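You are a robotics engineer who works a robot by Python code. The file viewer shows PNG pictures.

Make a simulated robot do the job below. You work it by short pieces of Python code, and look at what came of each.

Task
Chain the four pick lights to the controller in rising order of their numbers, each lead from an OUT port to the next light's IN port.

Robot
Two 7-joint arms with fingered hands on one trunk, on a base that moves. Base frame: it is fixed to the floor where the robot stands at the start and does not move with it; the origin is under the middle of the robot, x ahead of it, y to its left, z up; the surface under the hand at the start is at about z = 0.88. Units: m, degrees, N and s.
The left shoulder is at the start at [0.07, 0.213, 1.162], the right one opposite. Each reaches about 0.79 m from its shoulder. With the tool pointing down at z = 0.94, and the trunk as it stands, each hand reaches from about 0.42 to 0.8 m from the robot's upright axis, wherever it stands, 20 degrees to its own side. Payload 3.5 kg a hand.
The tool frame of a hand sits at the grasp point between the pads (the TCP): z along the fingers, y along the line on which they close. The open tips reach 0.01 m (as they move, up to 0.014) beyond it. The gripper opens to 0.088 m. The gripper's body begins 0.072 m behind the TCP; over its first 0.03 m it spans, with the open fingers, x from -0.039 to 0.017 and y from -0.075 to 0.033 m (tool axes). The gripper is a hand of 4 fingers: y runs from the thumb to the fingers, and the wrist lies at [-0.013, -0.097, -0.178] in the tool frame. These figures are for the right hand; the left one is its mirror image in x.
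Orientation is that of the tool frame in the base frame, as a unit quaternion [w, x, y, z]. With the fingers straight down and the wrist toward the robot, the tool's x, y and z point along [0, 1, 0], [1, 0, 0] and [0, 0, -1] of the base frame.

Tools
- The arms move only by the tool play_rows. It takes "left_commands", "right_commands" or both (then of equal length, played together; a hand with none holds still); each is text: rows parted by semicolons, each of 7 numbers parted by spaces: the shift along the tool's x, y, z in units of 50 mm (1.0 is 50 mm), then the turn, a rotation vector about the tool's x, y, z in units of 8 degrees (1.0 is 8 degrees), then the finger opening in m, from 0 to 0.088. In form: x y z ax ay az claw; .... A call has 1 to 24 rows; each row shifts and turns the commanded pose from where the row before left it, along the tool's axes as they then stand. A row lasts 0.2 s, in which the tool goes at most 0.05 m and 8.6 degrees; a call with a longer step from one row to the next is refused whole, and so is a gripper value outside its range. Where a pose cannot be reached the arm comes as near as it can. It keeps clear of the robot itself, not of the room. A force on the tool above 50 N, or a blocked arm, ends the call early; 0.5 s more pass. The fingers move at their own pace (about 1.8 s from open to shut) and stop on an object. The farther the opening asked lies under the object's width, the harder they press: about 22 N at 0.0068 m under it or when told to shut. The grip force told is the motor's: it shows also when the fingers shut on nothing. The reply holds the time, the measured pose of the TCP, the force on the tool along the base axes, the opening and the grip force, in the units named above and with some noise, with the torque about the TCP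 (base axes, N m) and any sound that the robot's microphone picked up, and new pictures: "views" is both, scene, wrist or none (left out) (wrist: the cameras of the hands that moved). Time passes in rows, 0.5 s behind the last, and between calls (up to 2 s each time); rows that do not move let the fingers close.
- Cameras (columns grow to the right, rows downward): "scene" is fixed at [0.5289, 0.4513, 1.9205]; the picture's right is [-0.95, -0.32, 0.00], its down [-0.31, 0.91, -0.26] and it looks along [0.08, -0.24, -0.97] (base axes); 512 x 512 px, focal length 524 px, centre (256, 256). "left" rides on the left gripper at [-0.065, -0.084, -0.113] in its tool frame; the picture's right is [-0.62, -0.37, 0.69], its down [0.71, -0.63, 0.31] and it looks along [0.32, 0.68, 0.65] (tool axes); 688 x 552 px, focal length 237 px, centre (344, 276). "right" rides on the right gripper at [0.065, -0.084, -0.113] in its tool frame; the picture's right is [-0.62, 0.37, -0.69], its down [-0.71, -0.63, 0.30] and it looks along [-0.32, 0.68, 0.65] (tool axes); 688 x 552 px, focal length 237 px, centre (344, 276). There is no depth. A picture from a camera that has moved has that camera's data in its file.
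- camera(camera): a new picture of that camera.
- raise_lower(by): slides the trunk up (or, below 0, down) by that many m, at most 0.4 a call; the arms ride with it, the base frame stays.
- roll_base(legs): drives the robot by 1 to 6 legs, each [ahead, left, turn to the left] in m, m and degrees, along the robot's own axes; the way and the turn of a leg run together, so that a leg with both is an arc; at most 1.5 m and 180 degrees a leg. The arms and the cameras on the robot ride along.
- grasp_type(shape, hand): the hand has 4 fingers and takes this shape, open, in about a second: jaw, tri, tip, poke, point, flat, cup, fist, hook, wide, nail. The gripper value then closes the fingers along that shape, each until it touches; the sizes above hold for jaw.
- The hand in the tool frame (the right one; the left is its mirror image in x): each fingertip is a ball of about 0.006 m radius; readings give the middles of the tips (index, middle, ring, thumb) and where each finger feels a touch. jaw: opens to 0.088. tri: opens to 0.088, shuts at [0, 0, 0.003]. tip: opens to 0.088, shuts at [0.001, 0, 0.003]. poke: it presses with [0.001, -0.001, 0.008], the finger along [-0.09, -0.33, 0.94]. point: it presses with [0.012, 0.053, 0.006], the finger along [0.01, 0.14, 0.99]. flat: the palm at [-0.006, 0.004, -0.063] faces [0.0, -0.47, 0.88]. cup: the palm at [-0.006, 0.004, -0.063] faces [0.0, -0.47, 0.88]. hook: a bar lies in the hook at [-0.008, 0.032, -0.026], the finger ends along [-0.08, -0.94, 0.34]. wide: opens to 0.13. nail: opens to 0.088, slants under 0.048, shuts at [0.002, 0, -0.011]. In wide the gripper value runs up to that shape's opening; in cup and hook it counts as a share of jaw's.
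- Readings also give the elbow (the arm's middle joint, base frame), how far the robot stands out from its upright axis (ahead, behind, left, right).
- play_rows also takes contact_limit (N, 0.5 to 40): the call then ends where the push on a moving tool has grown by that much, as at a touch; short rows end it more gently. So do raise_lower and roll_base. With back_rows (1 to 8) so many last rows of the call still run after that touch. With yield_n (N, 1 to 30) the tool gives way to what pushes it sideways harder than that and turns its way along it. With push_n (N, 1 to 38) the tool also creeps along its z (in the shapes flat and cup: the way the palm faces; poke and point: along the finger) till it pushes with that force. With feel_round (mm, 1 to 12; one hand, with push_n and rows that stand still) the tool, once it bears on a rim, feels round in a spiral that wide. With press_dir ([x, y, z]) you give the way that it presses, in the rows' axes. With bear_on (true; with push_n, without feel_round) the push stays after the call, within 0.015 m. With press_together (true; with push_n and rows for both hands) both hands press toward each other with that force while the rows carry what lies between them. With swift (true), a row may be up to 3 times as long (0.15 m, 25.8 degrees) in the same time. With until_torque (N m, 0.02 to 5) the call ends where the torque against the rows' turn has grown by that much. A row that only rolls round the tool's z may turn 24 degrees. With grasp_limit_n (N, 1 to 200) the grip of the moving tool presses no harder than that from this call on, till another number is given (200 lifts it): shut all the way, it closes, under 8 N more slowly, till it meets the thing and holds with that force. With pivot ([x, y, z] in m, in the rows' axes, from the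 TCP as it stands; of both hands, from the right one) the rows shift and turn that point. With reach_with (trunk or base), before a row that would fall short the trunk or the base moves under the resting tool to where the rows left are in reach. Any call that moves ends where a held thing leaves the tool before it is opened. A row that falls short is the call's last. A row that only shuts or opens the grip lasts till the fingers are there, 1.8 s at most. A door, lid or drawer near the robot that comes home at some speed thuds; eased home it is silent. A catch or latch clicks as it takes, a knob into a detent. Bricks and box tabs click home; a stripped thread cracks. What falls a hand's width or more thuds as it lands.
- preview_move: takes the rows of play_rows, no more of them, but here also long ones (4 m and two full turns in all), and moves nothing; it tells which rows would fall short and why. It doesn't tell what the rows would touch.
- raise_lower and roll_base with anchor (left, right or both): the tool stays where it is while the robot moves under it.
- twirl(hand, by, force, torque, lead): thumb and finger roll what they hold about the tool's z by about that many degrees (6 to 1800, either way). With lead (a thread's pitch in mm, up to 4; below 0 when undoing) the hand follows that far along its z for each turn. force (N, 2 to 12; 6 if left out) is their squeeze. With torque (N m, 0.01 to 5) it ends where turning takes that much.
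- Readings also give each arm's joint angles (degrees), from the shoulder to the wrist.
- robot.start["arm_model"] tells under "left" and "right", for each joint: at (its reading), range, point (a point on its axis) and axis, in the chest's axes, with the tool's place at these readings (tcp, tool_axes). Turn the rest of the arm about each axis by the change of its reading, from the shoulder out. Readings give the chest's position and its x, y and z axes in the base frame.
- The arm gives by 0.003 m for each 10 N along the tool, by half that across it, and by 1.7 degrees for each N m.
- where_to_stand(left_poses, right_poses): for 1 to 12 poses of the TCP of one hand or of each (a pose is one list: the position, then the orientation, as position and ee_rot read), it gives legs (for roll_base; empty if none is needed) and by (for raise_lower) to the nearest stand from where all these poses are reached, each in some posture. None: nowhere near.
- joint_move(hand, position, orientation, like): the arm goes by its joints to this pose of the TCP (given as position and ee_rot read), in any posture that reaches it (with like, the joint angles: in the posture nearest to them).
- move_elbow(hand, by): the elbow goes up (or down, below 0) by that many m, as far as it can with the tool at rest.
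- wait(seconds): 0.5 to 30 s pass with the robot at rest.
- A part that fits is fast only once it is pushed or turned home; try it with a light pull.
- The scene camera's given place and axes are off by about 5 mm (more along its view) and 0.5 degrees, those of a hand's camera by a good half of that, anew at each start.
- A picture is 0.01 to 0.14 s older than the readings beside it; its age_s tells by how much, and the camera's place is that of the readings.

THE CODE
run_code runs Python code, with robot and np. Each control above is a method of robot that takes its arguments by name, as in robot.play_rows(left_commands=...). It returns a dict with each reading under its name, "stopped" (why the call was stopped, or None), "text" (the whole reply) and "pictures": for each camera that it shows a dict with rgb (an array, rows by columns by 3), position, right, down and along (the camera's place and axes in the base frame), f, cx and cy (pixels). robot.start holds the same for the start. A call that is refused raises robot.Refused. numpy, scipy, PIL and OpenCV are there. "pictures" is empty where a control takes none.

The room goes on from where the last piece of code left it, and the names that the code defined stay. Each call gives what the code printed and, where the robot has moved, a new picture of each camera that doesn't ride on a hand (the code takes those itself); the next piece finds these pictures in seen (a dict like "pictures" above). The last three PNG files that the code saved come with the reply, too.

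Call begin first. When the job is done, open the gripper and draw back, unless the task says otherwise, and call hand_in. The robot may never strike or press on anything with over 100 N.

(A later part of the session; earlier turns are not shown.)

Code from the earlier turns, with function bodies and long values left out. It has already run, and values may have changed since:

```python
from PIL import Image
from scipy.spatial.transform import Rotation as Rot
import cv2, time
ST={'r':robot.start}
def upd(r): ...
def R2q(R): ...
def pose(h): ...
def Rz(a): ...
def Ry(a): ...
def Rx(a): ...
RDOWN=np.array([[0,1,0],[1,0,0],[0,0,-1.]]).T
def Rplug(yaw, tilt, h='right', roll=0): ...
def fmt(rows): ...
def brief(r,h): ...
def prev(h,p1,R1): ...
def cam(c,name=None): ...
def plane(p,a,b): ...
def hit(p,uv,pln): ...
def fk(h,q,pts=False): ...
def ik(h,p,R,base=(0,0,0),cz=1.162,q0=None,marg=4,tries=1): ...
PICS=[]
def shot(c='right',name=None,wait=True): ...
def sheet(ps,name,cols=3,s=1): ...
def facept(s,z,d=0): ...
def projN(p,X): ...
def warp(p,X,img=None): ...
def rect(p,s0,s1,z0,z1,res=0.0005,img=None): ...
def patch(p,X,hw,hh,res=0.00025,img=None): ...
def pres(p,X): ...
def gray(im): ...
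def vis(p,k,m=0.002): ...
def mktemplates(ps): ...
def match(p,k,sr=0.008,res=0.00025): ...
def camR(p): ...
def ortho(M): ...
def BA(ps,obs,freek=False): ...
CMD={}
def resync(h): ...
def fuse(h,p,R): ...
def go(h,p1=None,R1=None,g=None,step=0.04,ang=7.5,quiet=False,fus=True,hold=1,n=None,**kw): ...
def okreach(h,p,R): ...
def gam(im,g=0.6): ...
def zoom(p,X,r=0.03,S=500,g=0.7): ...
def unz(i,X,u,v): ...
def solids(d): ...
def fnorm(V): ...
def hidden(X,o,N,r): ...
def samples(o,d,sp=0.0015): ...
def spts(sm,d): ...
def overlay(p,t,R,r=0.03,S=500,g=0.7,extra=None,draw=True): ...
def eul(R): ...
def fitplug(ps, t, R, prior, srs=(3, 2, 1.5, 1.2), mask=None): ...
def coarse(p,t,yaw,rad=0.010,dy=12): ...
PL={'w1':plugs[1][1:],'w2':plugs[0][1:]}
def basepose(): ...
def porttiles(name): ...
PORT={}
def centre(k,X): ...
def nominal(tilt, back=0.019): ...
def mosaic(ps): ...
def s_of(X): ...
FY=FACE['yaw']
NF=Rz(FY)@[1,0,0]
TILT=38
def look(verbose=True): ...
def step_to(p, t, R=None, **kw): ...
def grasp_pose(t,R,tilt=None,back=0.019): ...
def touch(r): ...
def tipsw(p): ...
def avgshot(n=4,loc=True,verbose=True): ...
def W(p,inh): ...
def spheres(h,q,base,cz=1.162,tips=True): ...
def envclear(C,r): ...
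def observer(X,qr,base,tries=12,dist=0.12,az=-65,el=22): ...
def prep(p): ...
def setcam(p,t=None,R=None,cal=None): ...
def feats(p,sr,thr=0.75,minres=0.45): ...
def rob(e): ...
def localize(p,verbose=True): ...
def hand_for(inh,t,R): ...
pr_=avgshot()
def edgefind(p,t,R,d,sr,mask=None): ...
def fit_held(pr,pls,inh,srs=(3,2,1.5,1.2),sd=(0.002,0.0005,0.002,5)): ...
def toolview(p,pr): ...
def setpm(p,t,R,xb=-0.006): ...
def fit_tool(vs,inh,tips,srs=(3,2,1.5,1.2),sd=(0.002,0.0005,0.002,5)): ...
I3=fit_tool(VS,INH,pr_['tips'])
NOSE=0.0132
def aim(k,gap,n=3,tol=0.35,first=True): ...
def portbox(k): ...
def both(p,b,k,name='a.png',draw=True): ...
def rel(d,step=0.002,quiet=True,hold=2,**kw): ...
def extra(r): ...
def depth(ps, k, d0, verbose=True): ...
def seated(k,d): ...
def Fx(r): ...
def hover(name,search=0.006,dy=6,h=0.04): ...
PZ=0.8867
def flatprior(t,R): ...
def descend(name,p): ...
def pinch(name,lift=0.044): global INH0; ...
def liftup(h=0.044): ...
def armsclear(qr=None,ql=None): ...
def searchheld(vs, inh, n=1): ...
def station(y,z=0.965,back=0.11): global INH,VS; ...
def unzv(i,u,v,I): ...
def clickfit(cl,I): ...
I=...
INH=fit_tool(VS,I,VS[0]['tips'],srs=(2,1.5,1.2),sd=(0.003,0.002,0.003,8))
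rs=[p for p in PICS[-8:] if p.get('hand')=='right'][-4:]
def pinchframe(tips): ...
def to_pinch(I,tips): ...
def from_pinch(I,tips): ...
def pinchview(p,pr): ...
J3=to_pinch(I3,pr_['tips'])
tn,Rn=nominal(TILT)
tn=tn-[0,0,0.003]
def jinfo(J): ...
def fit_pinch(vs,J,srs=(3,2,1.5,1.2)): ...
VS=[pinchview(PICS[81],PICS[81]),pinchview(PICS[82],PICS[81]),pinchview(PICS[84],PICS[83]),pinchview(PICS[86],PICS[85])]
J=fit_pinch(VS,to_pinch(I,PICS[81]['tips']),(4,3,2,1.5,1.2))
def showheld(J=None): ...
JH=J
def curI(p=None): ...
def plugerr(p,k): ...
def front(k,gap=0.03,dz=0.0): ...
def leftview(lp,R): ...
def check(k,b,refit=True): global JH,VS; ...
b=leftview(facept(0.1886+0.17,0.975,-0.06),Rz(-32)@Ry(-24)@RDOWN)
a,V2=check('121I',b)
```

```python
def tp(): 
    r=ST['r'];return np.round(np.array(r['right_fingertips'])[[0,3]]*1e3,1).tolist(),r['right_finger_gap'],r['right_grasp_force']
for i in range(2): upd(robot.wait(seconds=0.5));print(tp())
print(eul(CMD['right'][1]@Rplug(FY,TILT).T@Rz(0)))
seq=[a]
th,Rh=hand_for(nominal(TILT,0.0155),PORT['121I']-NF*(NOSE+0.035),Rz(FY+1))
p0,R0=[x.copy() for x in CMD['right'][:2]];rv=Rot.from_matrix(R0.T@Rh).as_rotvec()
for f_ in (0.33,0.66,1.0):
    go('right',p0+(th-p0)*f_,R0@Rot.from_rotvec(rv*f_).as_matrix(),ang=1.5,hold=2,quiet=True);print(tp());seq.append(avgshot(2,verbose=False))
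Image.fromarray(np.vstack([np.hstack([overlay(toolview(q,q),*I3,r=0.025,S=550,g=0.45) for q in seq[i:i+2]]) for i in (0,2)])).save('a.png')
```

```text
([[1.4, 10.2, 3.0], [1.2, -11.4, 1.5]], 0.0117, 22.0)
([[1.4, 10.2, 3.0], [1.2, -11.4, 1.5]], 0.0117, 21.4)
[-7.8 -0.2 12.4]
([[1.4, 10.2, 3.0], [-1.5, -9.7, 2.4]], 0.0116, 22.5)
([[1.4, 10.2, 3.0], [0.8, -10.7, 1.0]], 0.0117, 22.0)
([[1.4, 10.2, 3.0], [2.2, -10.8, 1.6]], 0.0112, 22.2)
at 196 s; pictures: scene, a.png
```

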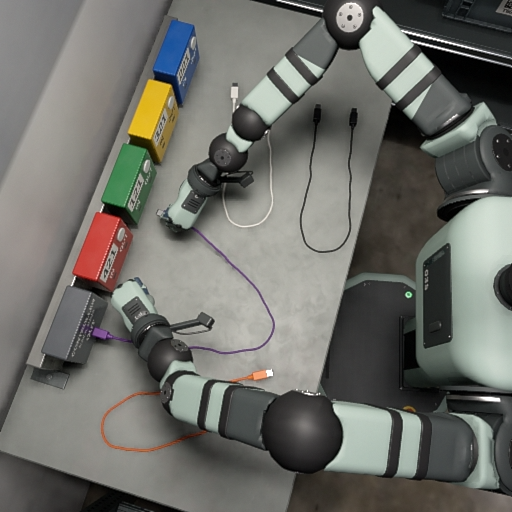

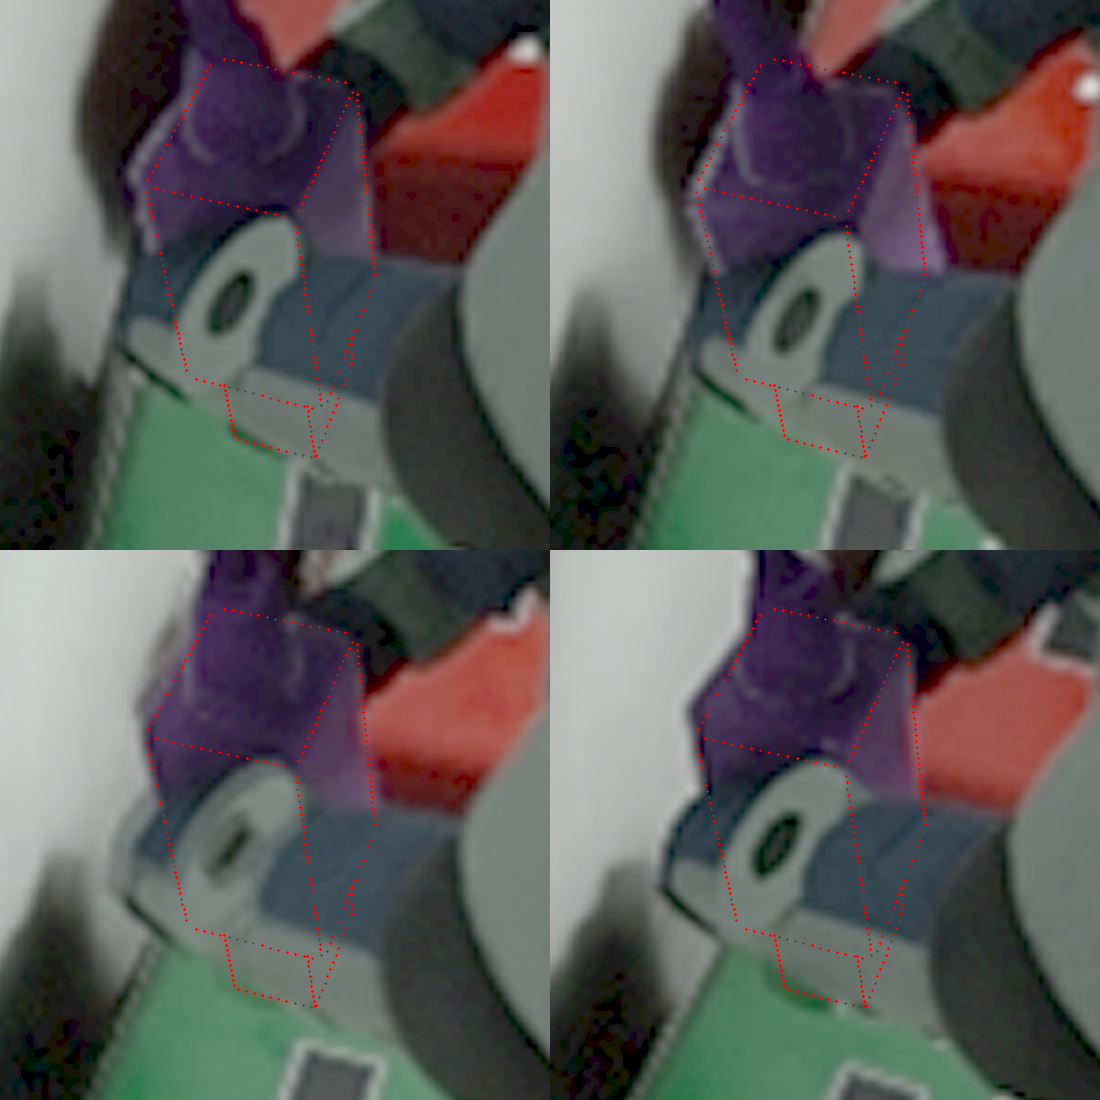

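```python
seq=[]
for i in range(8):
    upd(robot.wait(seconds=0.5));print(tp(),ST['r']['right_touch']);p=shot();prep(p);setcam(p);seq.append(p)
Image.fromarray(np.vstack([np.hstack([overlay(toolview(q,q),*I3,r=0.025,S=350,g=0.45) for q in seq[i:i+4]]) for i in (0,4)])).save('a.png')
```

```text
([[1.4, 10.2, 3.0], [2.2, -10.8, 1.6]], 0.0112, 22.0) [[0.0005, 0.008, 0.0032], None, None, [0.0017, -0.008, 0.0022]]
([[1.4, 10.2, 3.0], [-2.4, -11.0, 1.6]], 0.0114, 22.2) [[-0.0001, 0.0084, 0.0033], None, None, [-0.0019, -0.0073, 0.0025]]
([[1.4, 10.2, 3.0], [-3.2, -11.3, 1.9]], 0.0113, 21.7) [[-0.0003, 0.0084, 0.0025], None, None, [-0.0018, -0.0086, 0.0021]]
([[1.4, 10.2, 3.0], [-0.6, -11.2, 2.5]], 0.0114, 21.9) [[0.0003, 0.0083, 0.004], None, None, [-0.0014, -0.0085, 0.0016]]
([[1.4, 10.2, 3.0], [-0.6, -11.2, 2.5]], 0.0114, 21.6) [[0.0001, 0.0078, 0.003], None, None, [0.0, -0.0084, 0.0021]]
([[1.4, 10.2, 3.0], [-0.6, -11.2, 2.5]], 0.0114, 21.8) [[-0.0002, 0.0083, 0.0027], None, None, [0.0002, -0.0082, 0.0022]]
([[1.4, 10.2, 3.0], [-0.1, -11.0, 2.3]], 0.0115, 22.0) [[0.0007, 0.0081, 0.0028], None, None, [0.0001, -0.0079, 0.0027]]
([[1.4, 10.2, 3.0], [-0.1, -11.0, 2.3]], 0.0115, 22.0) [[0.0005, 0.0073, 0.0029], None, None, [0.0003, -0.0071, 0.002]]
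at 200 s; pictures: scene, a.png
```

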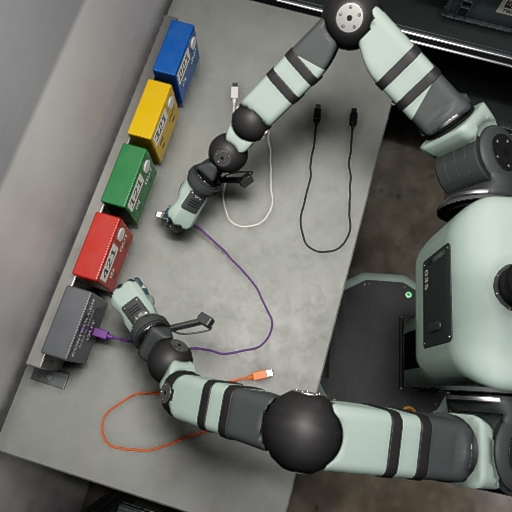

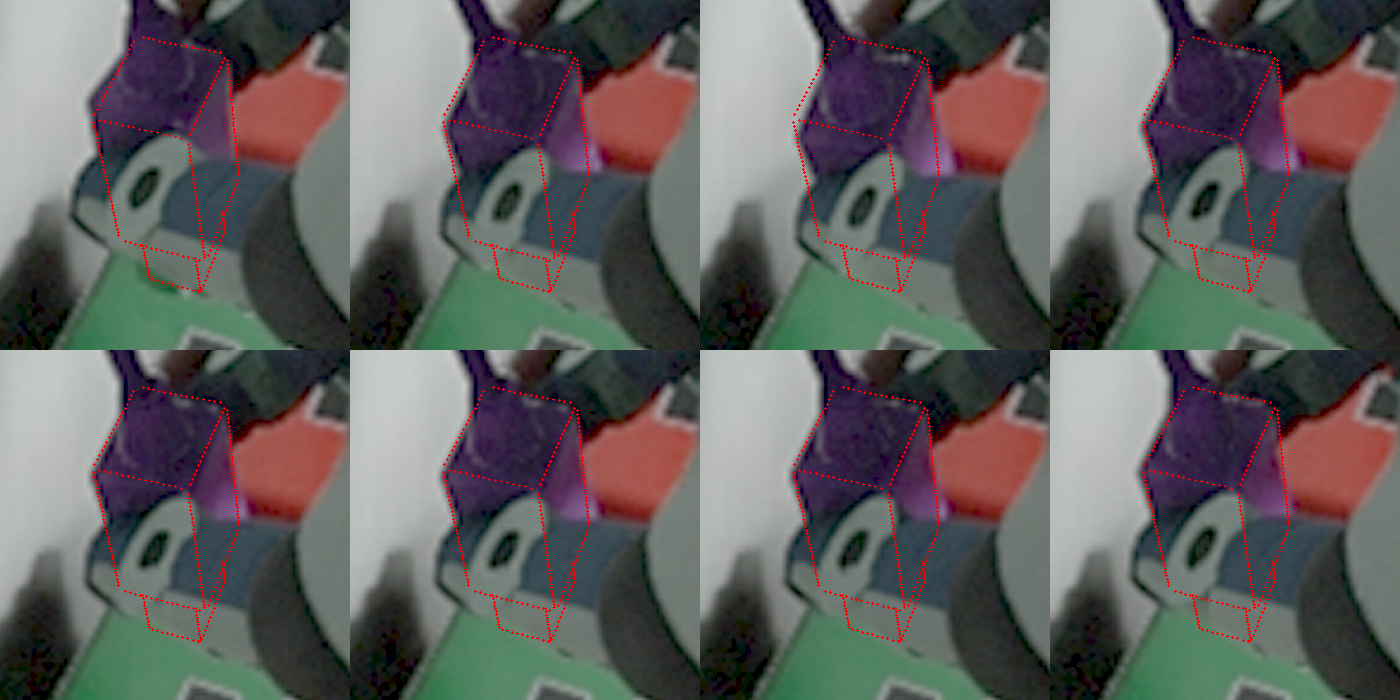

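```python
r=go('right',g=0.0,fus=False,hold=3,grasp_limit_n=13)
seq=[]
for i in range(12):
    upd(robot.wait(seconds=0.5));print(tp());p=shot();prep(p);setcam(p);seq.append(p)
Image.fromarray(np.vstack([np.hstack([overlay(toolview(q,q),*I3,r=0.025,S=350,g=0.45) for q in seq[i:i+4]]) for i in (0,4,8)])).save('a.png')
```

```text
r t=201.8 p [0.7986 0.1858 0.93  ] F [0.2, -0.1, -0.1] T [0.01, 0.0, 0.04] gap 0.0123 gf 13.7  
   err mm [ 0.3  0.5 -0.2] deg 0.4 J [118.7, 40.5, 34.1, 103.3, 1.9, 4.8, -121.4] cz 1.1649
    ['right_touch: [[0.0016, 0.0087, 0.0033], -, -, [0.003, -0.0075, 0.0027]]', "right joints allow a turn about the tool's z of: [150.0, -110.0]"]
([[-0.3, 10.7, 2.7], [1.7, -11.1, 3.0]], 0.0119, 12.9)
([[-0.3, 10.7, 2.7], [1.7, -11.1, 3.0]], 0.0119, 13.4)
([[-0.3, 10.7, 2.7], [1.7, -11.1, 3.0]], 0.0119, 13.0)
([[-0.3, 10.7, 2.7], [0.0, -10.4, 2.0]], 0.0132, 12.6)
([[-0.3, 10.7, 2.7], [0.0, -10.4, 2.0]], 0.0132, 12.8)
([[-0.3, 10.7, 2.7], [0.0, -10.4, 2.0]], 0.0132, 13.1)
([[-0.3, 10.7, 2.7], [0.0, -10.4, 2.0]], 0.0132, 12.7)
([[0.8, 11.0, 2.8], [0.0, -10.4, 2.0]], 0.0127, 12.8)
([[0.8, 11.0, 2.8], [0.0, -10.4, 2.0]], 0.0127, 12.7)
([[0.8, 11.0, 2.8], [1.4, -10.9, 2.4]], 0.0126, 13.6)
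([[0.8, 11.0, 2.8], [1.4, -10.9, 2.4]], 0.0126, 13.4)
([[0.8, 11.0, 2.8], [1.4, -10.9, 2.4]], 0.0126, 13.0)
at 208 s; pictures: scene, a.png
```

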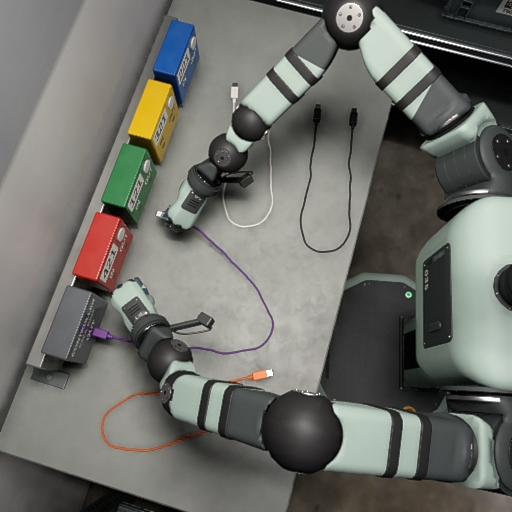

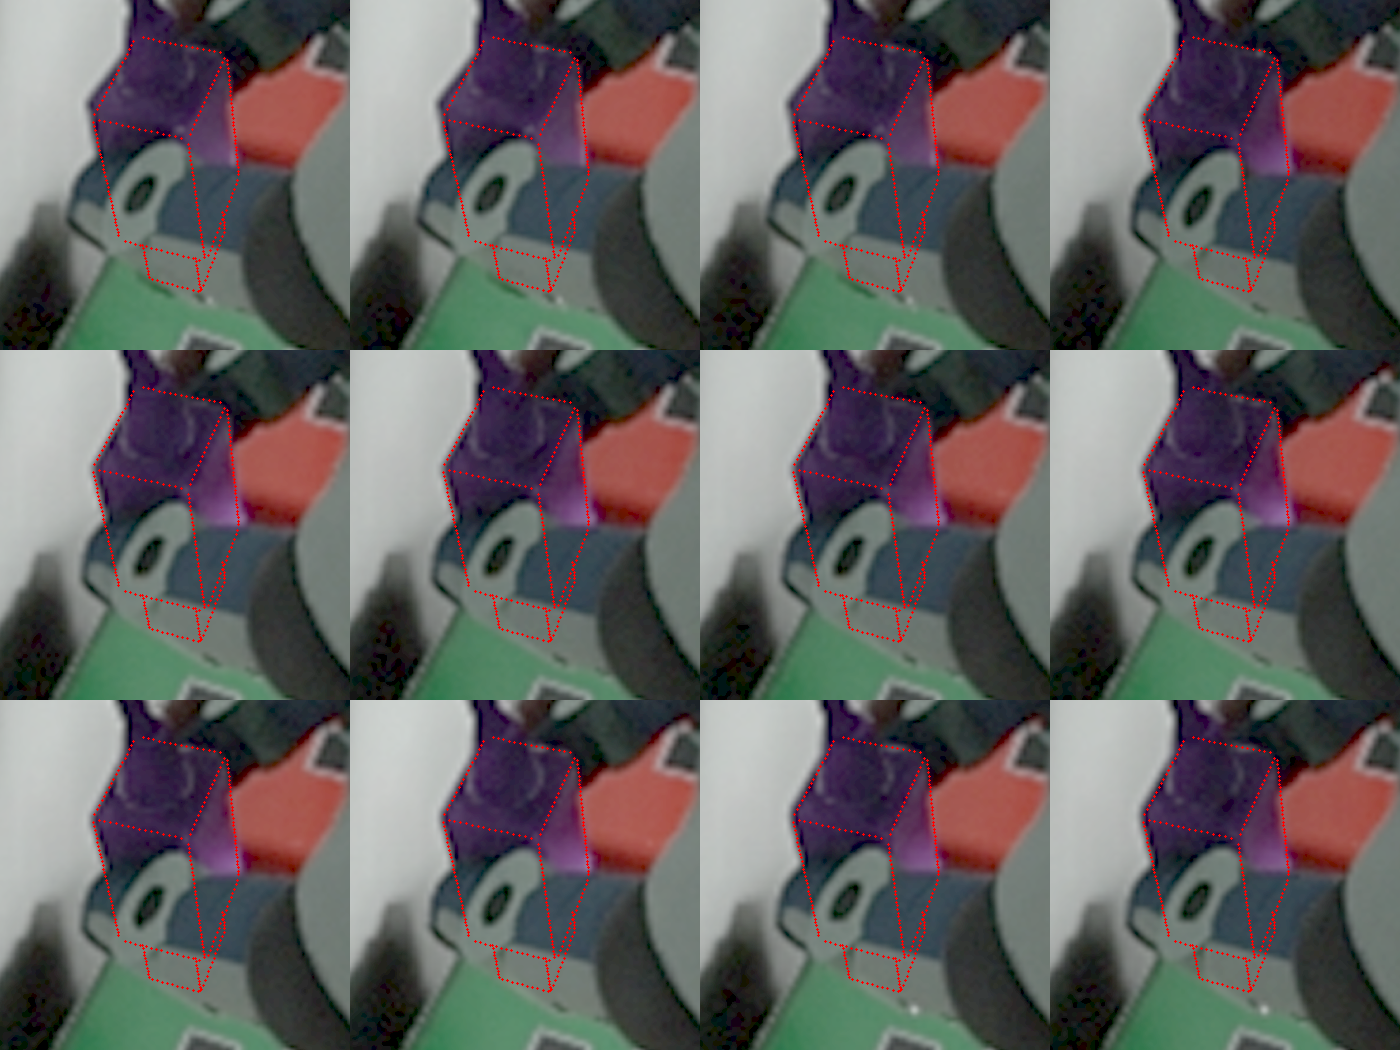

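```python
TT=gray(pr_['rgb'])[326:350,314:338].copy()
def thumbpos(rgb):
    g=cv2.resize(np.sqrt(gray(rgb)[312:364,300:352]+4),None,fx=4,fy=4,interpolation=cv2.INTER_CUBIC);t=cv2.resize(np.sqrt(TT+4),None,fx=4,fy=4,interpolation=cv2.INTER_CUBIC)[16:-16,16:-16]
    c=cv2.matchTemplate(g,t,cv2.TM_CCOEFF_NORMED);j,i=np.unravel_index(c.argmax(),c.shape);return (float(i-72)/4,float(j-72)/4)
def watch(n,dt=0.5):
    o=[]
    for i in range(n):
        upd(robot.wait(seconds=dt));o.append(thumbpos(robot.camera(camera='right')['pictures']['right']['rgb']))
    print(o,tp());return o
print(thumbpos(pr_['rgb']),[thumbpos(q['rgb']) for q in seq])
watch(10,1.0)
r=go('right',g=0.0,fus=False,hold=3,grasp_limit_n=8,quiet=True)
watch(12,1.0)
```

```text
(0.0, 0.0) [(-2.0, -1.75), (-2.0, -1.75), (-2.0, -1.75), (-0.5, 0.75), (0.0, 0.75), (0.0, 0.75), (0.0, 0.75), (-0.25, 0.75), (-0.25, 0.75), (-0.5, 0.25), (-0.75, -0.5), (-0.75, -0.5)]
[(-0.75, -0.5), (-1.5, -1.0), (-1.75, -1.25), (-1.75, -1.25), (-1.75, -1.25), (-1.75, -1.25), (-1.5, -1.0), (-1.5, -1.0), (-0.75, 0.0), (-0.75, 0.0)] ([[-0.9, 11.2, 3.5], [0.0, -11.5, 2.0]], 0.0127, 13.2)
[(-1.0, 0.25), (-1.0, 0.25), (-1.0, 0.25), (-1.0, 0.25), (-1.0, 0.25), (-1.0, 0.25), (-1.0, 0.25), (-1.0, 0.25), (-1.0, 0.25), (-1.0, 0.25), (-1.0, 0.25), (-1.0, 0.25)] ([[-1.2, 12.5, 3.7], [0.4, -12.1, 2.4]], 0.0125, 7.8)
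at 231 s; pictures: scene
```

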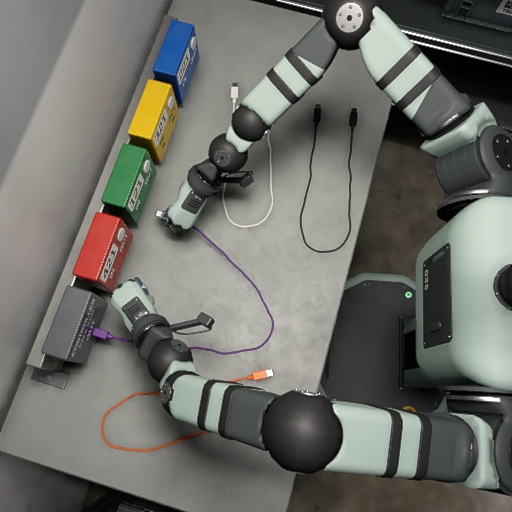

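```python
RL2=Rz(-27)@Ry(-24)@RDOWN
def station(y,z=0.96,back=0.105,I0=None):
    global VS,INH
    I0=I0 or I3
    S=facept(y,z,-back);VS=[];tps=[]
    th,Rh=hand_for(I0,S,Rz(FY))
    if not okreach('right',th,Rh): return
    go('right',th,Rh,step=0.015,ang=4,quiet=True)
    b=leftview(S+[0.035,0.125,0.012],RL2)
    if b is None: return
    for pos,R in [(S+[0.0,0.012,0.005],Rz(FY+32)),(S+[0.005,0.0,-0.012],Rz(FY+15)@Rx(-15)),(S,Rz(FY))]:
        th,Rh=hand_for(I0,pos,R)
        if not okreach('right',th,Rh): continue
        go('right',th,Rh,step=0.015,ang=4,hold=2,quiet=True)
        a=look(False);b=localize(shot('left'),False);VS+=[toolview(b,a)];tps.append((thumbpos(a['rgb']),a['nloc'],b['nloc']))
    a=avgshot(3,verbose=False);VS=[toolview(a,a)]+VS;print(tps,thumbpos(a['rgb']),tp())
    I=searchheld(VS,I0);INH=fit_tool(VS,I,a['tips'],srs=(3,2,1.5,1.2),sd=(0.003,0.002,0.003,8));showheld(INH)
station(0.195,I0=nominal(TILT,0.015))
```

```text
arms clear 0.073 env [0.0273 0.086  0.1443 0.3139 0.8036]
  loc l n 60 d [ 0.78 -1.38  0.22  0.03 -0.28 -0.75] med px 0.05 sd [0.04 0.07 0.08]
[((-1.0, 0.25), 20, 64), ((-1.0, 0.25), 23, 70), ((-1.0, 0.0), 21, 61)] (-1.0, 0.0) ([[-1.2, 12.5, 3.7], [0.4, -12.1, 2.4]], 0.0124, 7.9)
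  search [ 1.1  0.5 -0.2 -0.8 -2.3 -0.5]
  held: pinch in plug [-15.9  -0.    0.3] tip vs nominal [-2.83 -0.12  1.63] ypr vs nominal [-0.6 -3.4 -5.3] (235, 0.26)
at 240 s; pictures: scene, a.png
```

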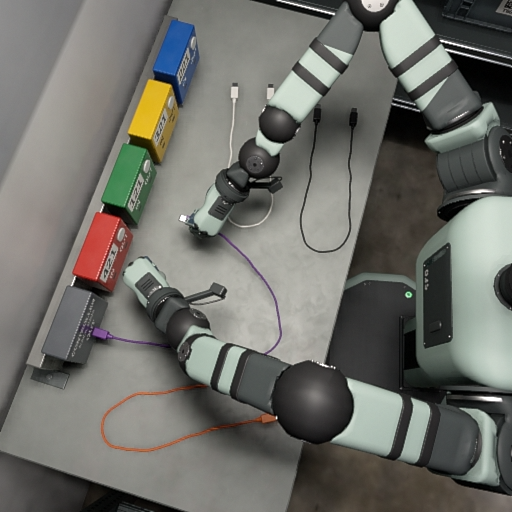

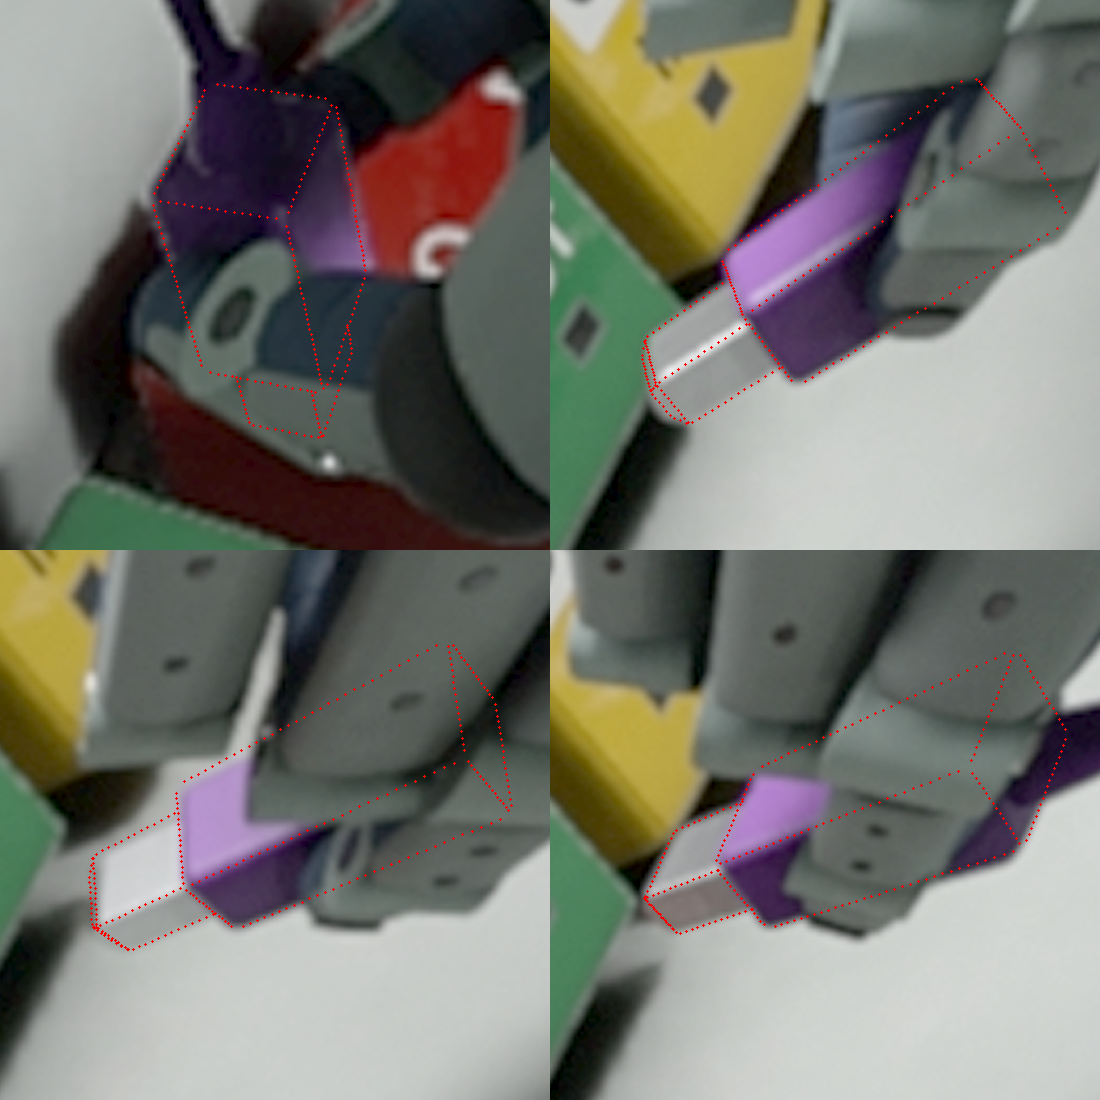

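```python
def plugerr(p,k):
    t,R=W(p,INH);tip=t+R@[NOSE,0,0];Rf=Rz(FY)
    return np.round(Rf.T@(tip-PORT[k])*1e3,2),eul(Rf.T@R)
def st(k,r=None):
    p=look(False);e,a=plugerr(p,k);r=r or ST['r']
    print('  tip',e,a,'n',p['nloc'],'F',np.round(Rz(FY).T@r['right_ft_force'],1),'thumb',thumbpos(p['rgb']),'gf',r['right_grasp_force'],[x for x in extra(r) if 'stopped' not in x])
    return p,e
def approach(k):
    th,Rh=hand_for(INH,PORT[k]-NF*(NOSE+0.02),Rz(FY))
    if not okreach('right',th,Rh): return None
    go('right',th,Rh,step=0.012,ang=4,hold=2,quiet=True);p,e=st(k)
    th,Rh=hand_for(INH,PORT[k]-NF*(NOSE+0.008),Rz(FY))
    r=step_to(p,th,Rh,step=0.003,quiet=True,contact_limit=4);p,e=st(k)
    r=rel([-4-e[0],-0.6*e[1],-0.6*e[2]],step=0.001,contact_limit=4);p,e=st(k)
    for i in range(4):
        if max(abs(e[1:]))<0.55: break
        r=rel([min(0.6,-1.5-e[0]),-0.5*e[1],-0.5*e[2]],step=0.001);p,e=st(k)
    return p,e
def enter(k,e):
    r=rel([2.5-e[0],-0.4*e[1],-0.4*e[2]],step=0.001,contact_limit=4);return st(k,r)
def pics(k,p,draw=True):
    b=localize(shot('left'),False);both(p,b,k,draw=draw)
p,e=approach('121I')
pics('121I',p)
if max(abs(e[1:]))<0.8:
    p,e=enter('121I',e)
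    b=localize(shot('left'),False);both(p,b,'121I','b.png',draw=False)
```

```text
tip [-18.64   0.63   0.86] [ 0.2 -0.1 -0.1] n 13 F [-0.2 -0.1  0.1] thumb (-1.0, 0.0) gf 8.2 []
  tip [-7.72 -0.42  0.11] [-0.3  0.1 -0.1] n 11 F [-0.1 -0.9 -1.1] thumb (-1.0, 0.0) gf 8.3 []
  tip [-5.    0.47 -0.15] [-0.4  0.1 -0.1] n 11 F [ 0.2 -0.7 -0.6] thumb (-1.0, 0.0) gf 7.7 []
  tip [ 1.83  0.55 -0.23] [-0.3  0.2 -0.1] n 11 F [-0.6  0.7  0.6] thumb (-1.25, 0.0) gf 8.0 []
at 247 s; pictures: scene, a.png, b.png
```

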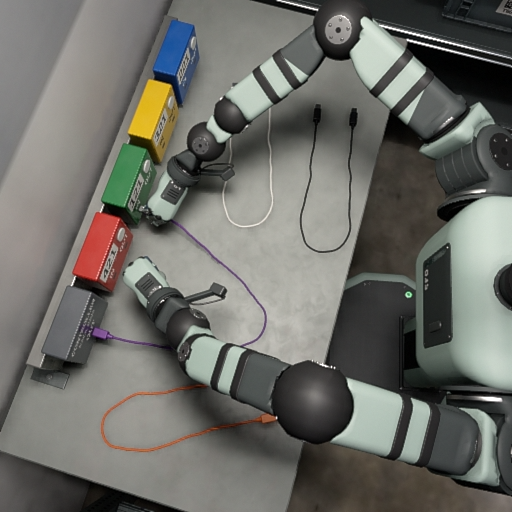

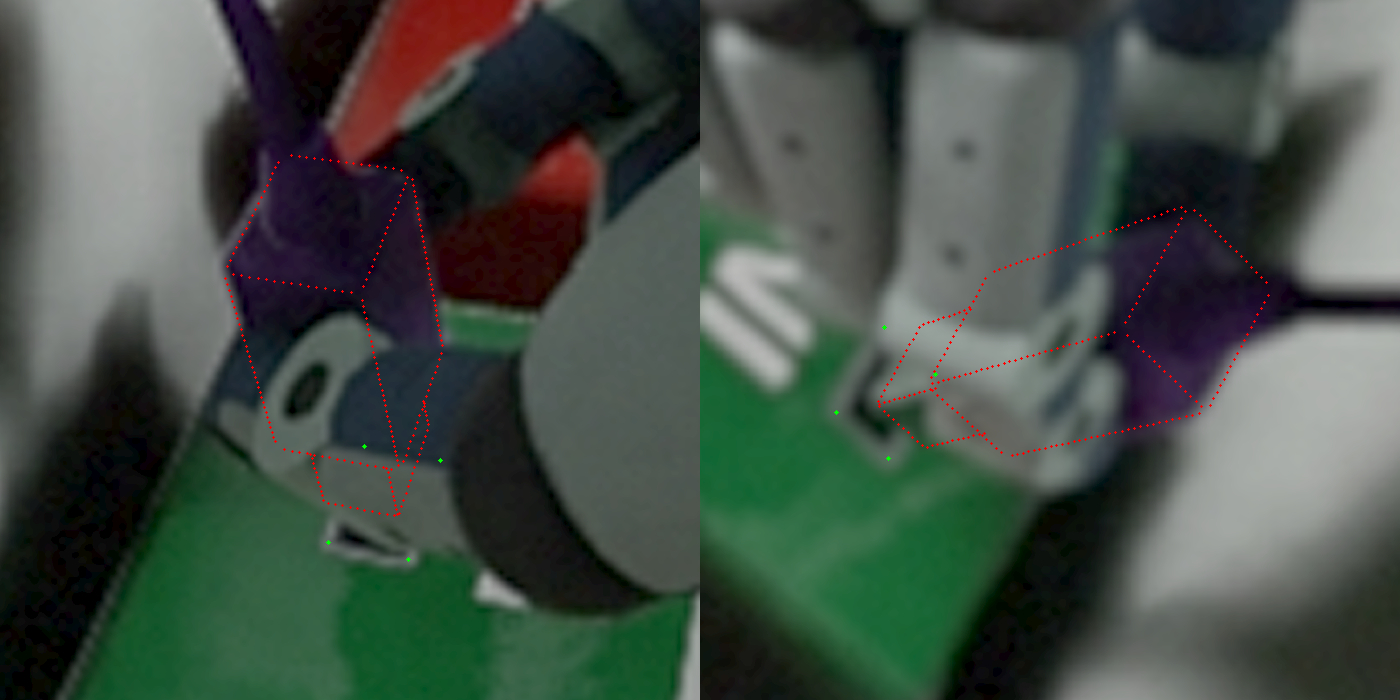

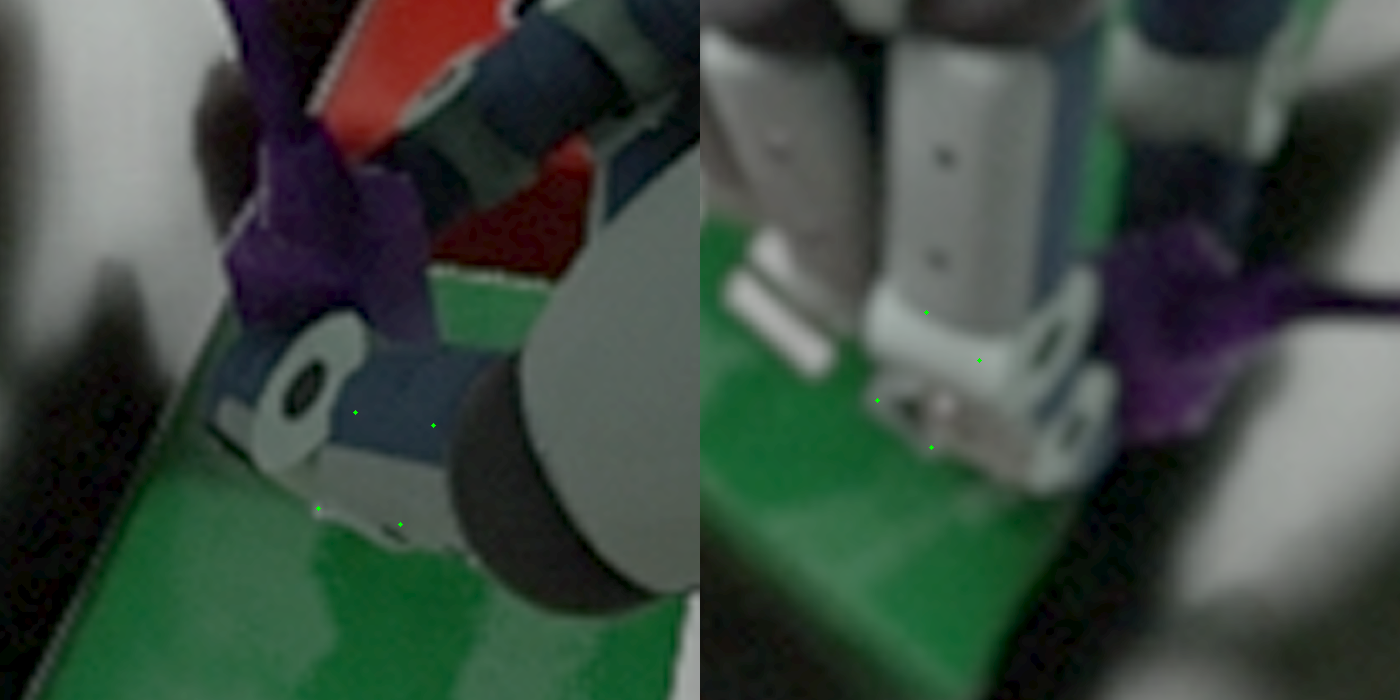

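```python
def pushhome(k,e,fmax=20):
    r=rel([3,-0.5*e[1],-0.4*e[2]],step=0.001,contact_limit=4);p,e=st(k,r)
    r=go('right',g=0.0,fus=False,hold=2,grasp_limit_n=200,quiet=True);snap=False
    for i in range(9):
        r=rel([4,-0.7*e[1]-0.5,-0.5*e[2]],step=0.001,contact_limit=10,hold=1);snap|='snap' in r['text'];p,e=st(k,r)
        if snap or -Fx(r)>fmax or e[0]>17: break
    return p,e,snap
p,e,snap=pushhome('121I',e);print(snap)
b=localize(shot('left'),False)
Image.fromarray(np.vstack([np.hstack([overlay(q,*seated('121I',13.2),r=0.035,S=600,g=0.55,draw=d) for q in (p,b)]) for d in (0,1)])).save('a.png')
```

```text
RESYNC stopped in row 5 (right hand): the force on the tool changed by as much as was asked; the commanded pose now lies on the row's line, as far along as the tool got
r t=249.0 p [0.8361 0.1867 0.929 ] F [-2.4, 0.1, -0.1] T [0.02, -0.02, -0.03] gap 0.012 gf 7.9 STOP: stopped in row 5 (right hand): the force on the tool changed by as much as was asked; the commanded pose now lies on the row's line, as far along as the tool got
   err mm [-1.7  0.4 -0.9] deg 0.4 J [114.4, 38.1, 34.2, 90.7, -3.5, -6.0, -116.5] cz 1.1652
  tip [ 3.13  0.24 -0.43] [-0.3  0.1 -0.1] n 11 F [-2.4  0.2 -0.1] thumb (-1.75, -0.25) gf 7.9 []
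  tip [ 4.39 -0.2   0.08] [-0.2  0.3 -0.2] n 11 F [-6.9 -0.4 -0.2] thumb (0.25, -3.5) gf 21.4 []
  tip [8.44 0.22 0.06] [-0.1  0.2 -0.2] n 10 F [-9.2  1.   0.3] thumb (0.0, -3.5) gf 22.3 []
  tip [10.   -0.49  0.17] [-0.   0.4 -0.2] n 10 F [-11.5   1.6   0. ] thumb (0.25, -3.0) gf 22.5 []
  tip [13.71 -0.71 -0.68] [ 0.   0.5 -0.2] n 9 F [-11.7   0.6   1.1] thumb (0.75, -3.0) gf 21.9 ['heard: snap']
True
at 256 s; pictures: scene, a.png
```

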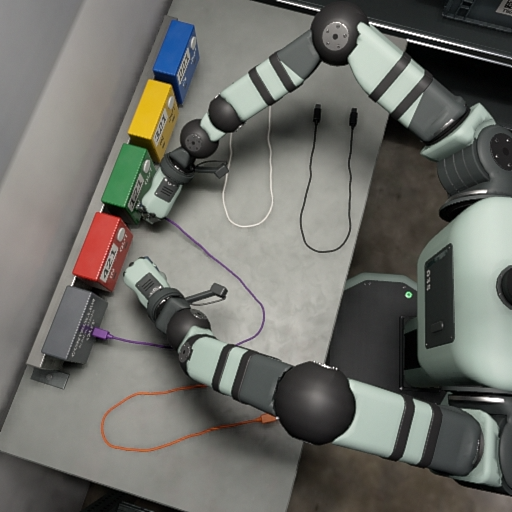

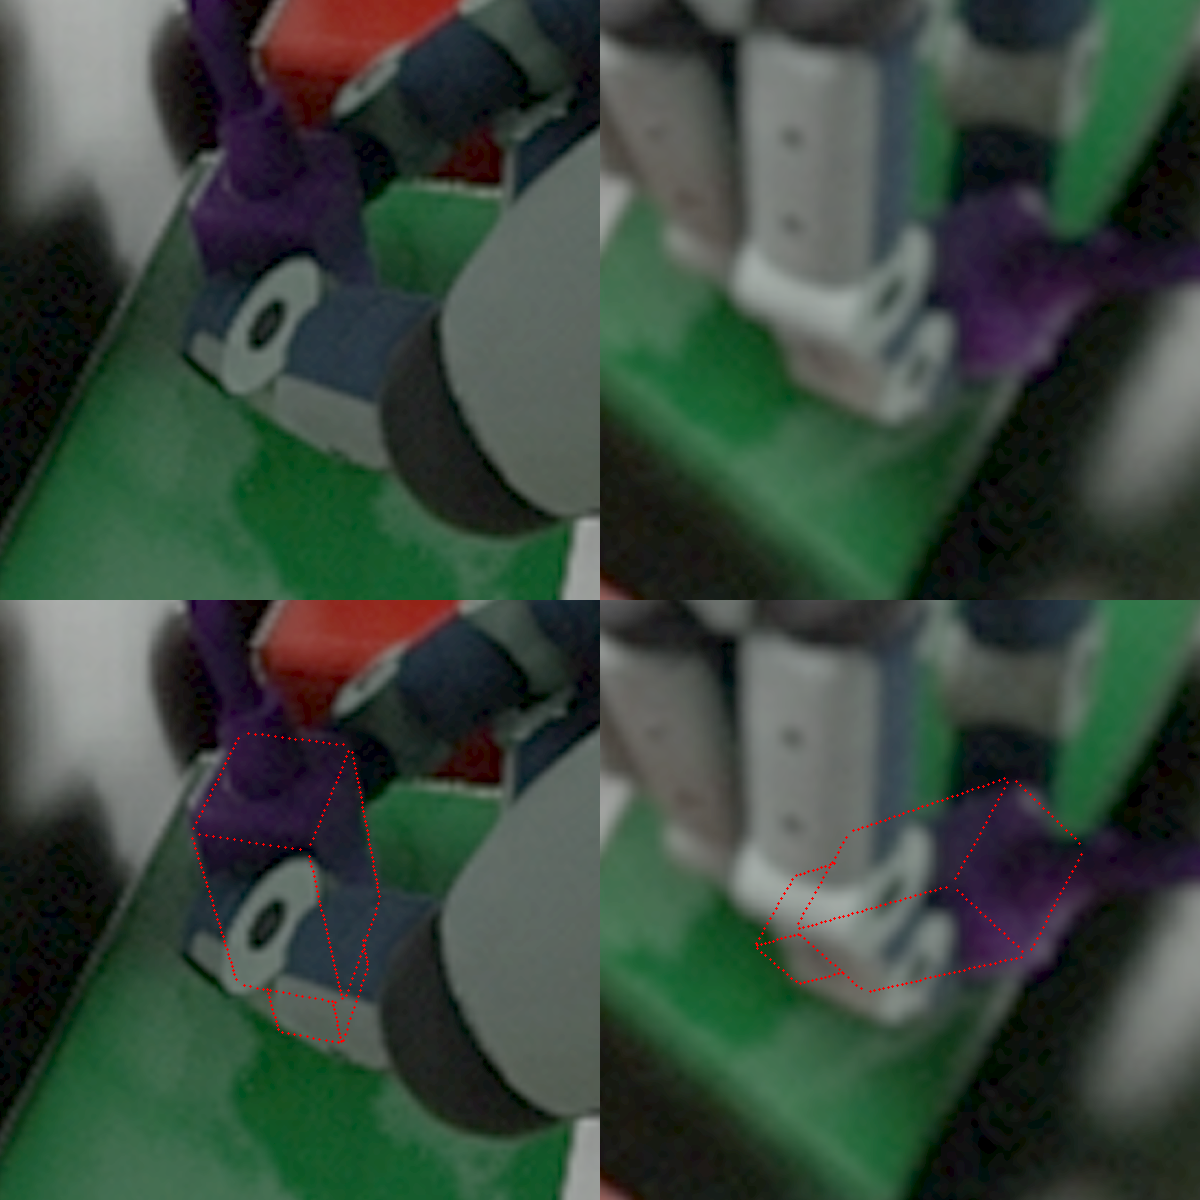

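```python
def seat_release(k,e):
    r=rel([3,-0.5*e[1]-0.3,-0.5*e[2]],step=0.001,contact_limit=8,hold=2);p,e=st(k,r)
    for i in range(8):
        F=Rz(FY).T@r['right_ft_force']
        if F[0]>-2.5: break
        r=rel([max(-4,F[0]*0.45),np.clip(F[1]*0.3-0.12*F[0]*0.45,-1.5,1.5),np.clip(F[2]*0.3,-1,1)],step=0.0015,hold=3)
    p,e=st(k,r)
    r=go('right',g=0.034,fus=False,hold=2,quiet=True,grasp_limit_n=200)
    r=rel([-14,0,28],step=0.006,contact_limit=5)
    r=rel([-12,0,0],step=0.006,contact_limit=5)
    p=look(False);b=localize(shot('left'),False)
    pr=lambda t,R:np.r_[(Rz(FY).T@(t-PORT[k]))[1:]/0.0004,Rot.from_matrix(Rz(FY).T@R).as_rotvec(degrees=True)/1.5]
    t,R,q=fitplug([p,b],*seated(k,13),pr,srs=(2,1.5,1.2),mask=np.full((552,688),255,np.uint8));print('seated: front rel face',np.round(Rz(FY).T@(t-PORT[k])*1e3,2),eul(Rz(FY).T@R),q)
    Image.fromarray(np.vstack([np.hstack([overlay(q,*seated(k,13.2),r=0.035,S=500,g=0.55,draw=d) for q in (p,b)]) for d in (0,1)])).save('a.png')
seat_release('121I',e)
```

```text
tip [15.38 -0.79 -0.11] [ 0.1  0.5 -0.2] n 9 F [-17.7  -1.    0.5] thumb (0.25, -2.75) gf 21.8 []
  tip [12.69 -1.02 -0.24] [-0.5 -0.1 -0. ] n 10 F [ 2.9 -1.2 -0.4] thumb (1.75, -0.75) gf 22.6 []
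seated: front rel face [-1.81  0.05  0.27] [ 1.5  0.1 -1.3] (206, 0.23)
at 267 s; pictures: scene, a.png
```

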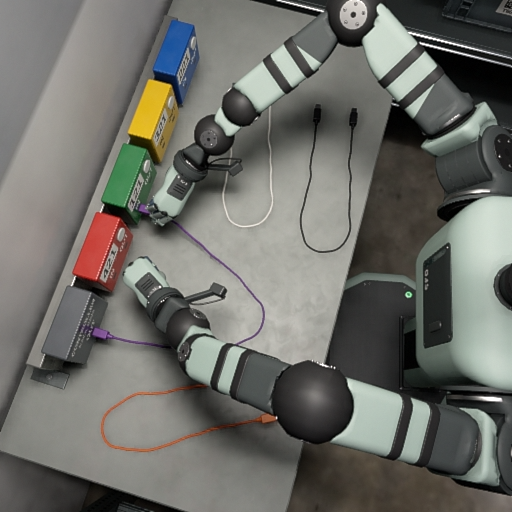

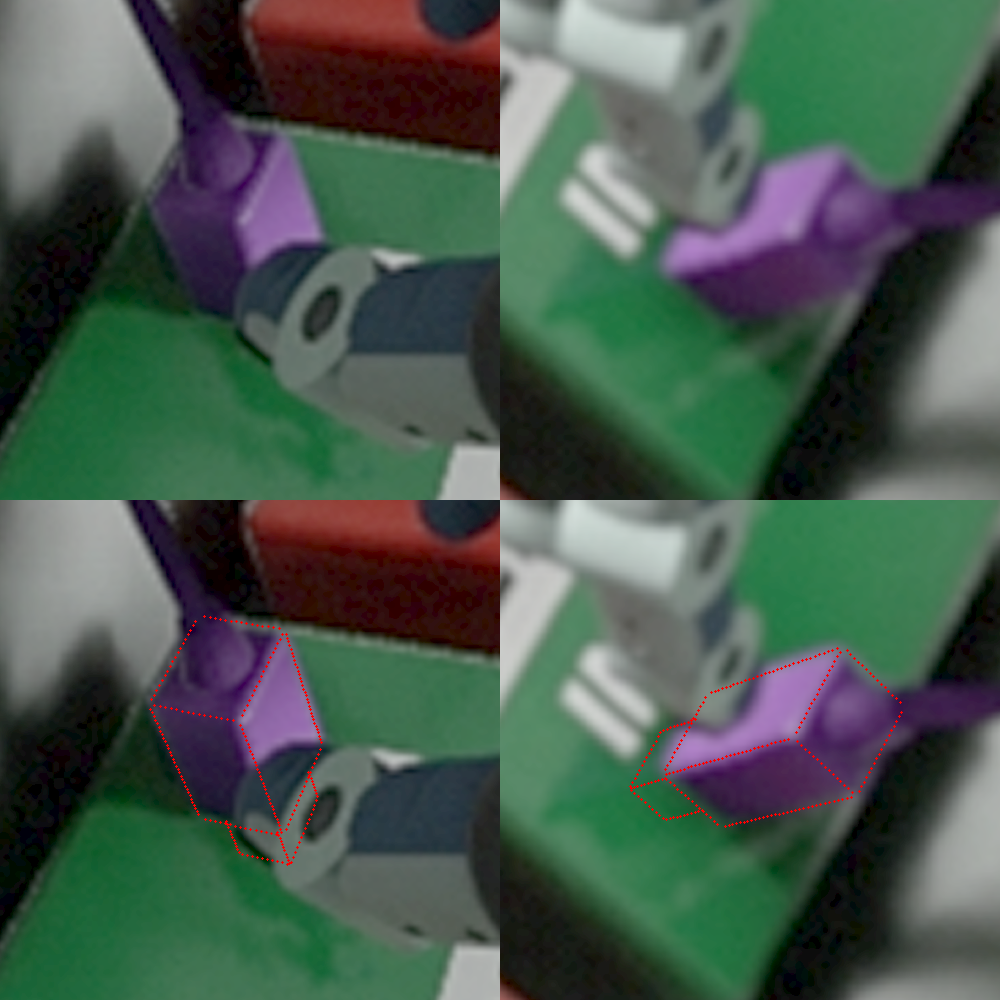

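```python
def rel2w(p,R=None):
    b=basepose();Rb=Rz(b[2]);return Rb@np.array(p)+[b[0],b[1],0],(None if R is None else Rb@R)
def park():
    c=CMD['left'];go('left',c[0]+[-0.04,0.02,0.06],quiet=True,step=0.03)
    pos,R=rel2w([0.40,0.31,1.09],Rz(-20)@Ry(-5)@RDOWN)
    if okreach('left',pos,R): go('left',pos,R,quiet=True,step=0.03)
park()
c=CMD['right'];go('right',c[0]+[-0.04,0,0.05],quiet=True,step=0.02)
pos,R=rel2w([0.54,-0.10,1.05],Rplug(-10,35))
if okreach('right',pos,R): go('right',pos,R)
print(ST['r']['stands out'],ST['r']['right_elbow'])
PL['k1']=(np.array([0.596,-0.162,PZ]),Rz(-75));PL['k2']=(np.array([0.518,-0.180,PZ]),Rz(-75))
for b in ((0.19,0.03,0),(0.17,0.06,-8),(0.12,0.03,0)):
    print(b)
    for k in ('w1','w2','k1','k2'):
        tg,Rg=grasp_pose(*PL[k]);print(' ',k,ik('right',tg,Rg,b),ik('right',tg+[0,0,0.12],Rg,b))
    for k in ('121O','221I','221O'):
        th,Rh=hand_for(I3,PORT[k],Rz(FY));e,q=ik('right',th,Rh,b);C,r_,_,_=spheres('right',q,b);print(' ',k,e,q,(C[:,1]-r_).min())
    for y in (0.12,0.0,-0.08): print('  left',y,ik('left',facept(y,0.96,-0.105)+[0.035,0.125,0.012],RL2,b))
```

```text
r t=273.7 p [0.7319 0.242  1.0508] F [0.2, -0.1, -0.5] T [0.0, 0.0, 0.02] gap 0.0356 gf 0.0  
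   err mm [0.5 2.5 0.8] deg 0.3 J [139.8, 33.7, 38.1, 115.0, 14.1, 0.8, -100.1] cz 1.1651
    ["right joints allow a turn about the tool's z of: [50.0, -100.0]"]
[0.561, 0.265, 0.425, 0.436] [0.5197, -0.0908, 1.3451]
(0.19, 0.03, 0)
  w1 (np.float64(0.0), array([112.,   4.,  39.,  92.,  57.,  28., -32.])) (np.float64(0.0), array([132.,   2.,  36.,  98.,  54.,  12., -32.]))
  w2 (np.float64(0.0), array([118.,   2.,  34., 113.,  62.,  33., -12.])) (np.float64(0.0), array([144.,   0.,  31., 120.,  50.,  15., -17.]))
  k1 (np.float64(0.0), array([122., -19.,  35., 135.,  72.,  28.,  30.])) (np.float64(9.1), array([139.,   3.,  56., 140.,  80.,  10.,   9.]))
  k2 (np.float64(40.0), array([117., -19.,  42., 140.,  80.,  19.,  37.])) (np.float64(62.6), array([142.,  -4.,  61., 140.,  80.,  -8.,  14.]))
  121O 0.0 [ 102.   -1.   44.   59.   -1.  -12. -107.] -0.2483999965448791
  221I 0.0 [ 106.   28.   37.   70.   -9.  -24. -122.] -0.3716164940597663
  221O 0.0 [ 105.   33.   36.   66.  -11.  -32. -125.] -0.3949034598529096
  left 0.12 (np.float64(0.0), array([130.,  14., -12., 100., -41.,  18., -41.]))
  left 0.0 (np.float64(0.0), array([130.,  -9.,  -7., 101., -32.,  29., -19.]))
  left -0.08 (np.float64(0.0), array([131., -16.,   3.,  97., -17.,  29.,  -7.]))
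(0.17, 0.06, -8)
  w1 (np.float64(0.0), array([108.,  -2.,  40.,  79.,  49.,  24., -45.])) (np.float64(0.0), array([128.,  -4.,  36.,  85.,  47.,   8., -41.]))
  w2 (np.float64(0.0), array([114.,   4.,  39., 103.,  56.,  33., -30.])) (np.float64(0.0), array([135.,   4.,  40., 109.,  53.,  17., -32.]))
  k1 (np.float64(0.0), array([123., -15.,  34., 127.,  65.,  33.,  11.])) (np.float64(0.0), array([150.,  -6.,  41., 134.,  54.,  16.,  -3.]))
  k2 (np.float64(15.3), array([118., -19.,  38., 140.,  80.,  32.,  33.])) (np.float64(39.6), array([139.,   4.,  60., 140.,  80.,   6.,   3.]))
  121O 0.0 [  93.  -13.   44.   34.   -1.  -27. -109.] -0.22602668701161993
  221I 0.0 [  96.   14.   45.   45.   -8.  -39. -122.] -0.3177132121726798
  221O 0.0 [  92.   18.   48.   35.   -7.  -49. -127.] -0.3491941215836334
  left 0.12 (np.float64(0.0), array([132.,  18., -16., 104., -40.,  21., -40.]))
  left 0.0 (np.float64(0.0), array([131.,  -4.,  -9., 104., -28.,  31., -18.]))
  left -0.08 (np.float64(0.0), array([131., -16.,  -3.,  98., -16.,  30.,  -1.]))
(0.12, 0.03, 0)
  w1 (np.float64(0.0), array([104.,   3.,  42.,  70.,  51.,  22., -50.])) (np.float64(0.0), array([123.,   1.,  37.,  76.,  52.,   7., -46.]))
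  w2 (np.float64(0.0), array([113.,   8.,  38.,  96.,  56.,  30., -33.])) (np.float64(0.0), array([135.,   4.,  32., 102.,  51.,  13., -31.]))
  k1 (np.float64(0.0), array([121.,  -8.,  33., 121.,  65.,  29.,   6.])) (np.float64(0.0), array([150.,  -9.,  32., 128.,  48.,  12.,  -3.]))
  k2 (np.float64(0.0), array([122., -19.,  33., 139.,  73.,  31.,  33.])) (np.float64(20.1), array([139.,   6.,  55., 140.,  80.,   9.,   6.]))
  121O 10.8 [  85.  -15.   43.   11.    0.  -36. -110.] -0.24839999390898038
  221I 0.0 [  90.   15.   48.   30.   -5.  -45. -123.] -0.3040383186083254
  221O 1.3 [  84.   14.   54.   11.   -0.  -59. -132.] -0.335084736194913
  left 0.12 (np.float64(0.0), array([121.,  11., -10.,  79., -38.,  11., -29.]))
  left 0.0 (np.float64(0.0), array([122.,  -6.,  -6.,  81., -27.,  18., -15.]))
  left -0.08 (np.float64(0.0), array([121., -16.,  -2.,  76., -18.,  17.,  -4.]))
at 274 s; pictures: scene
```

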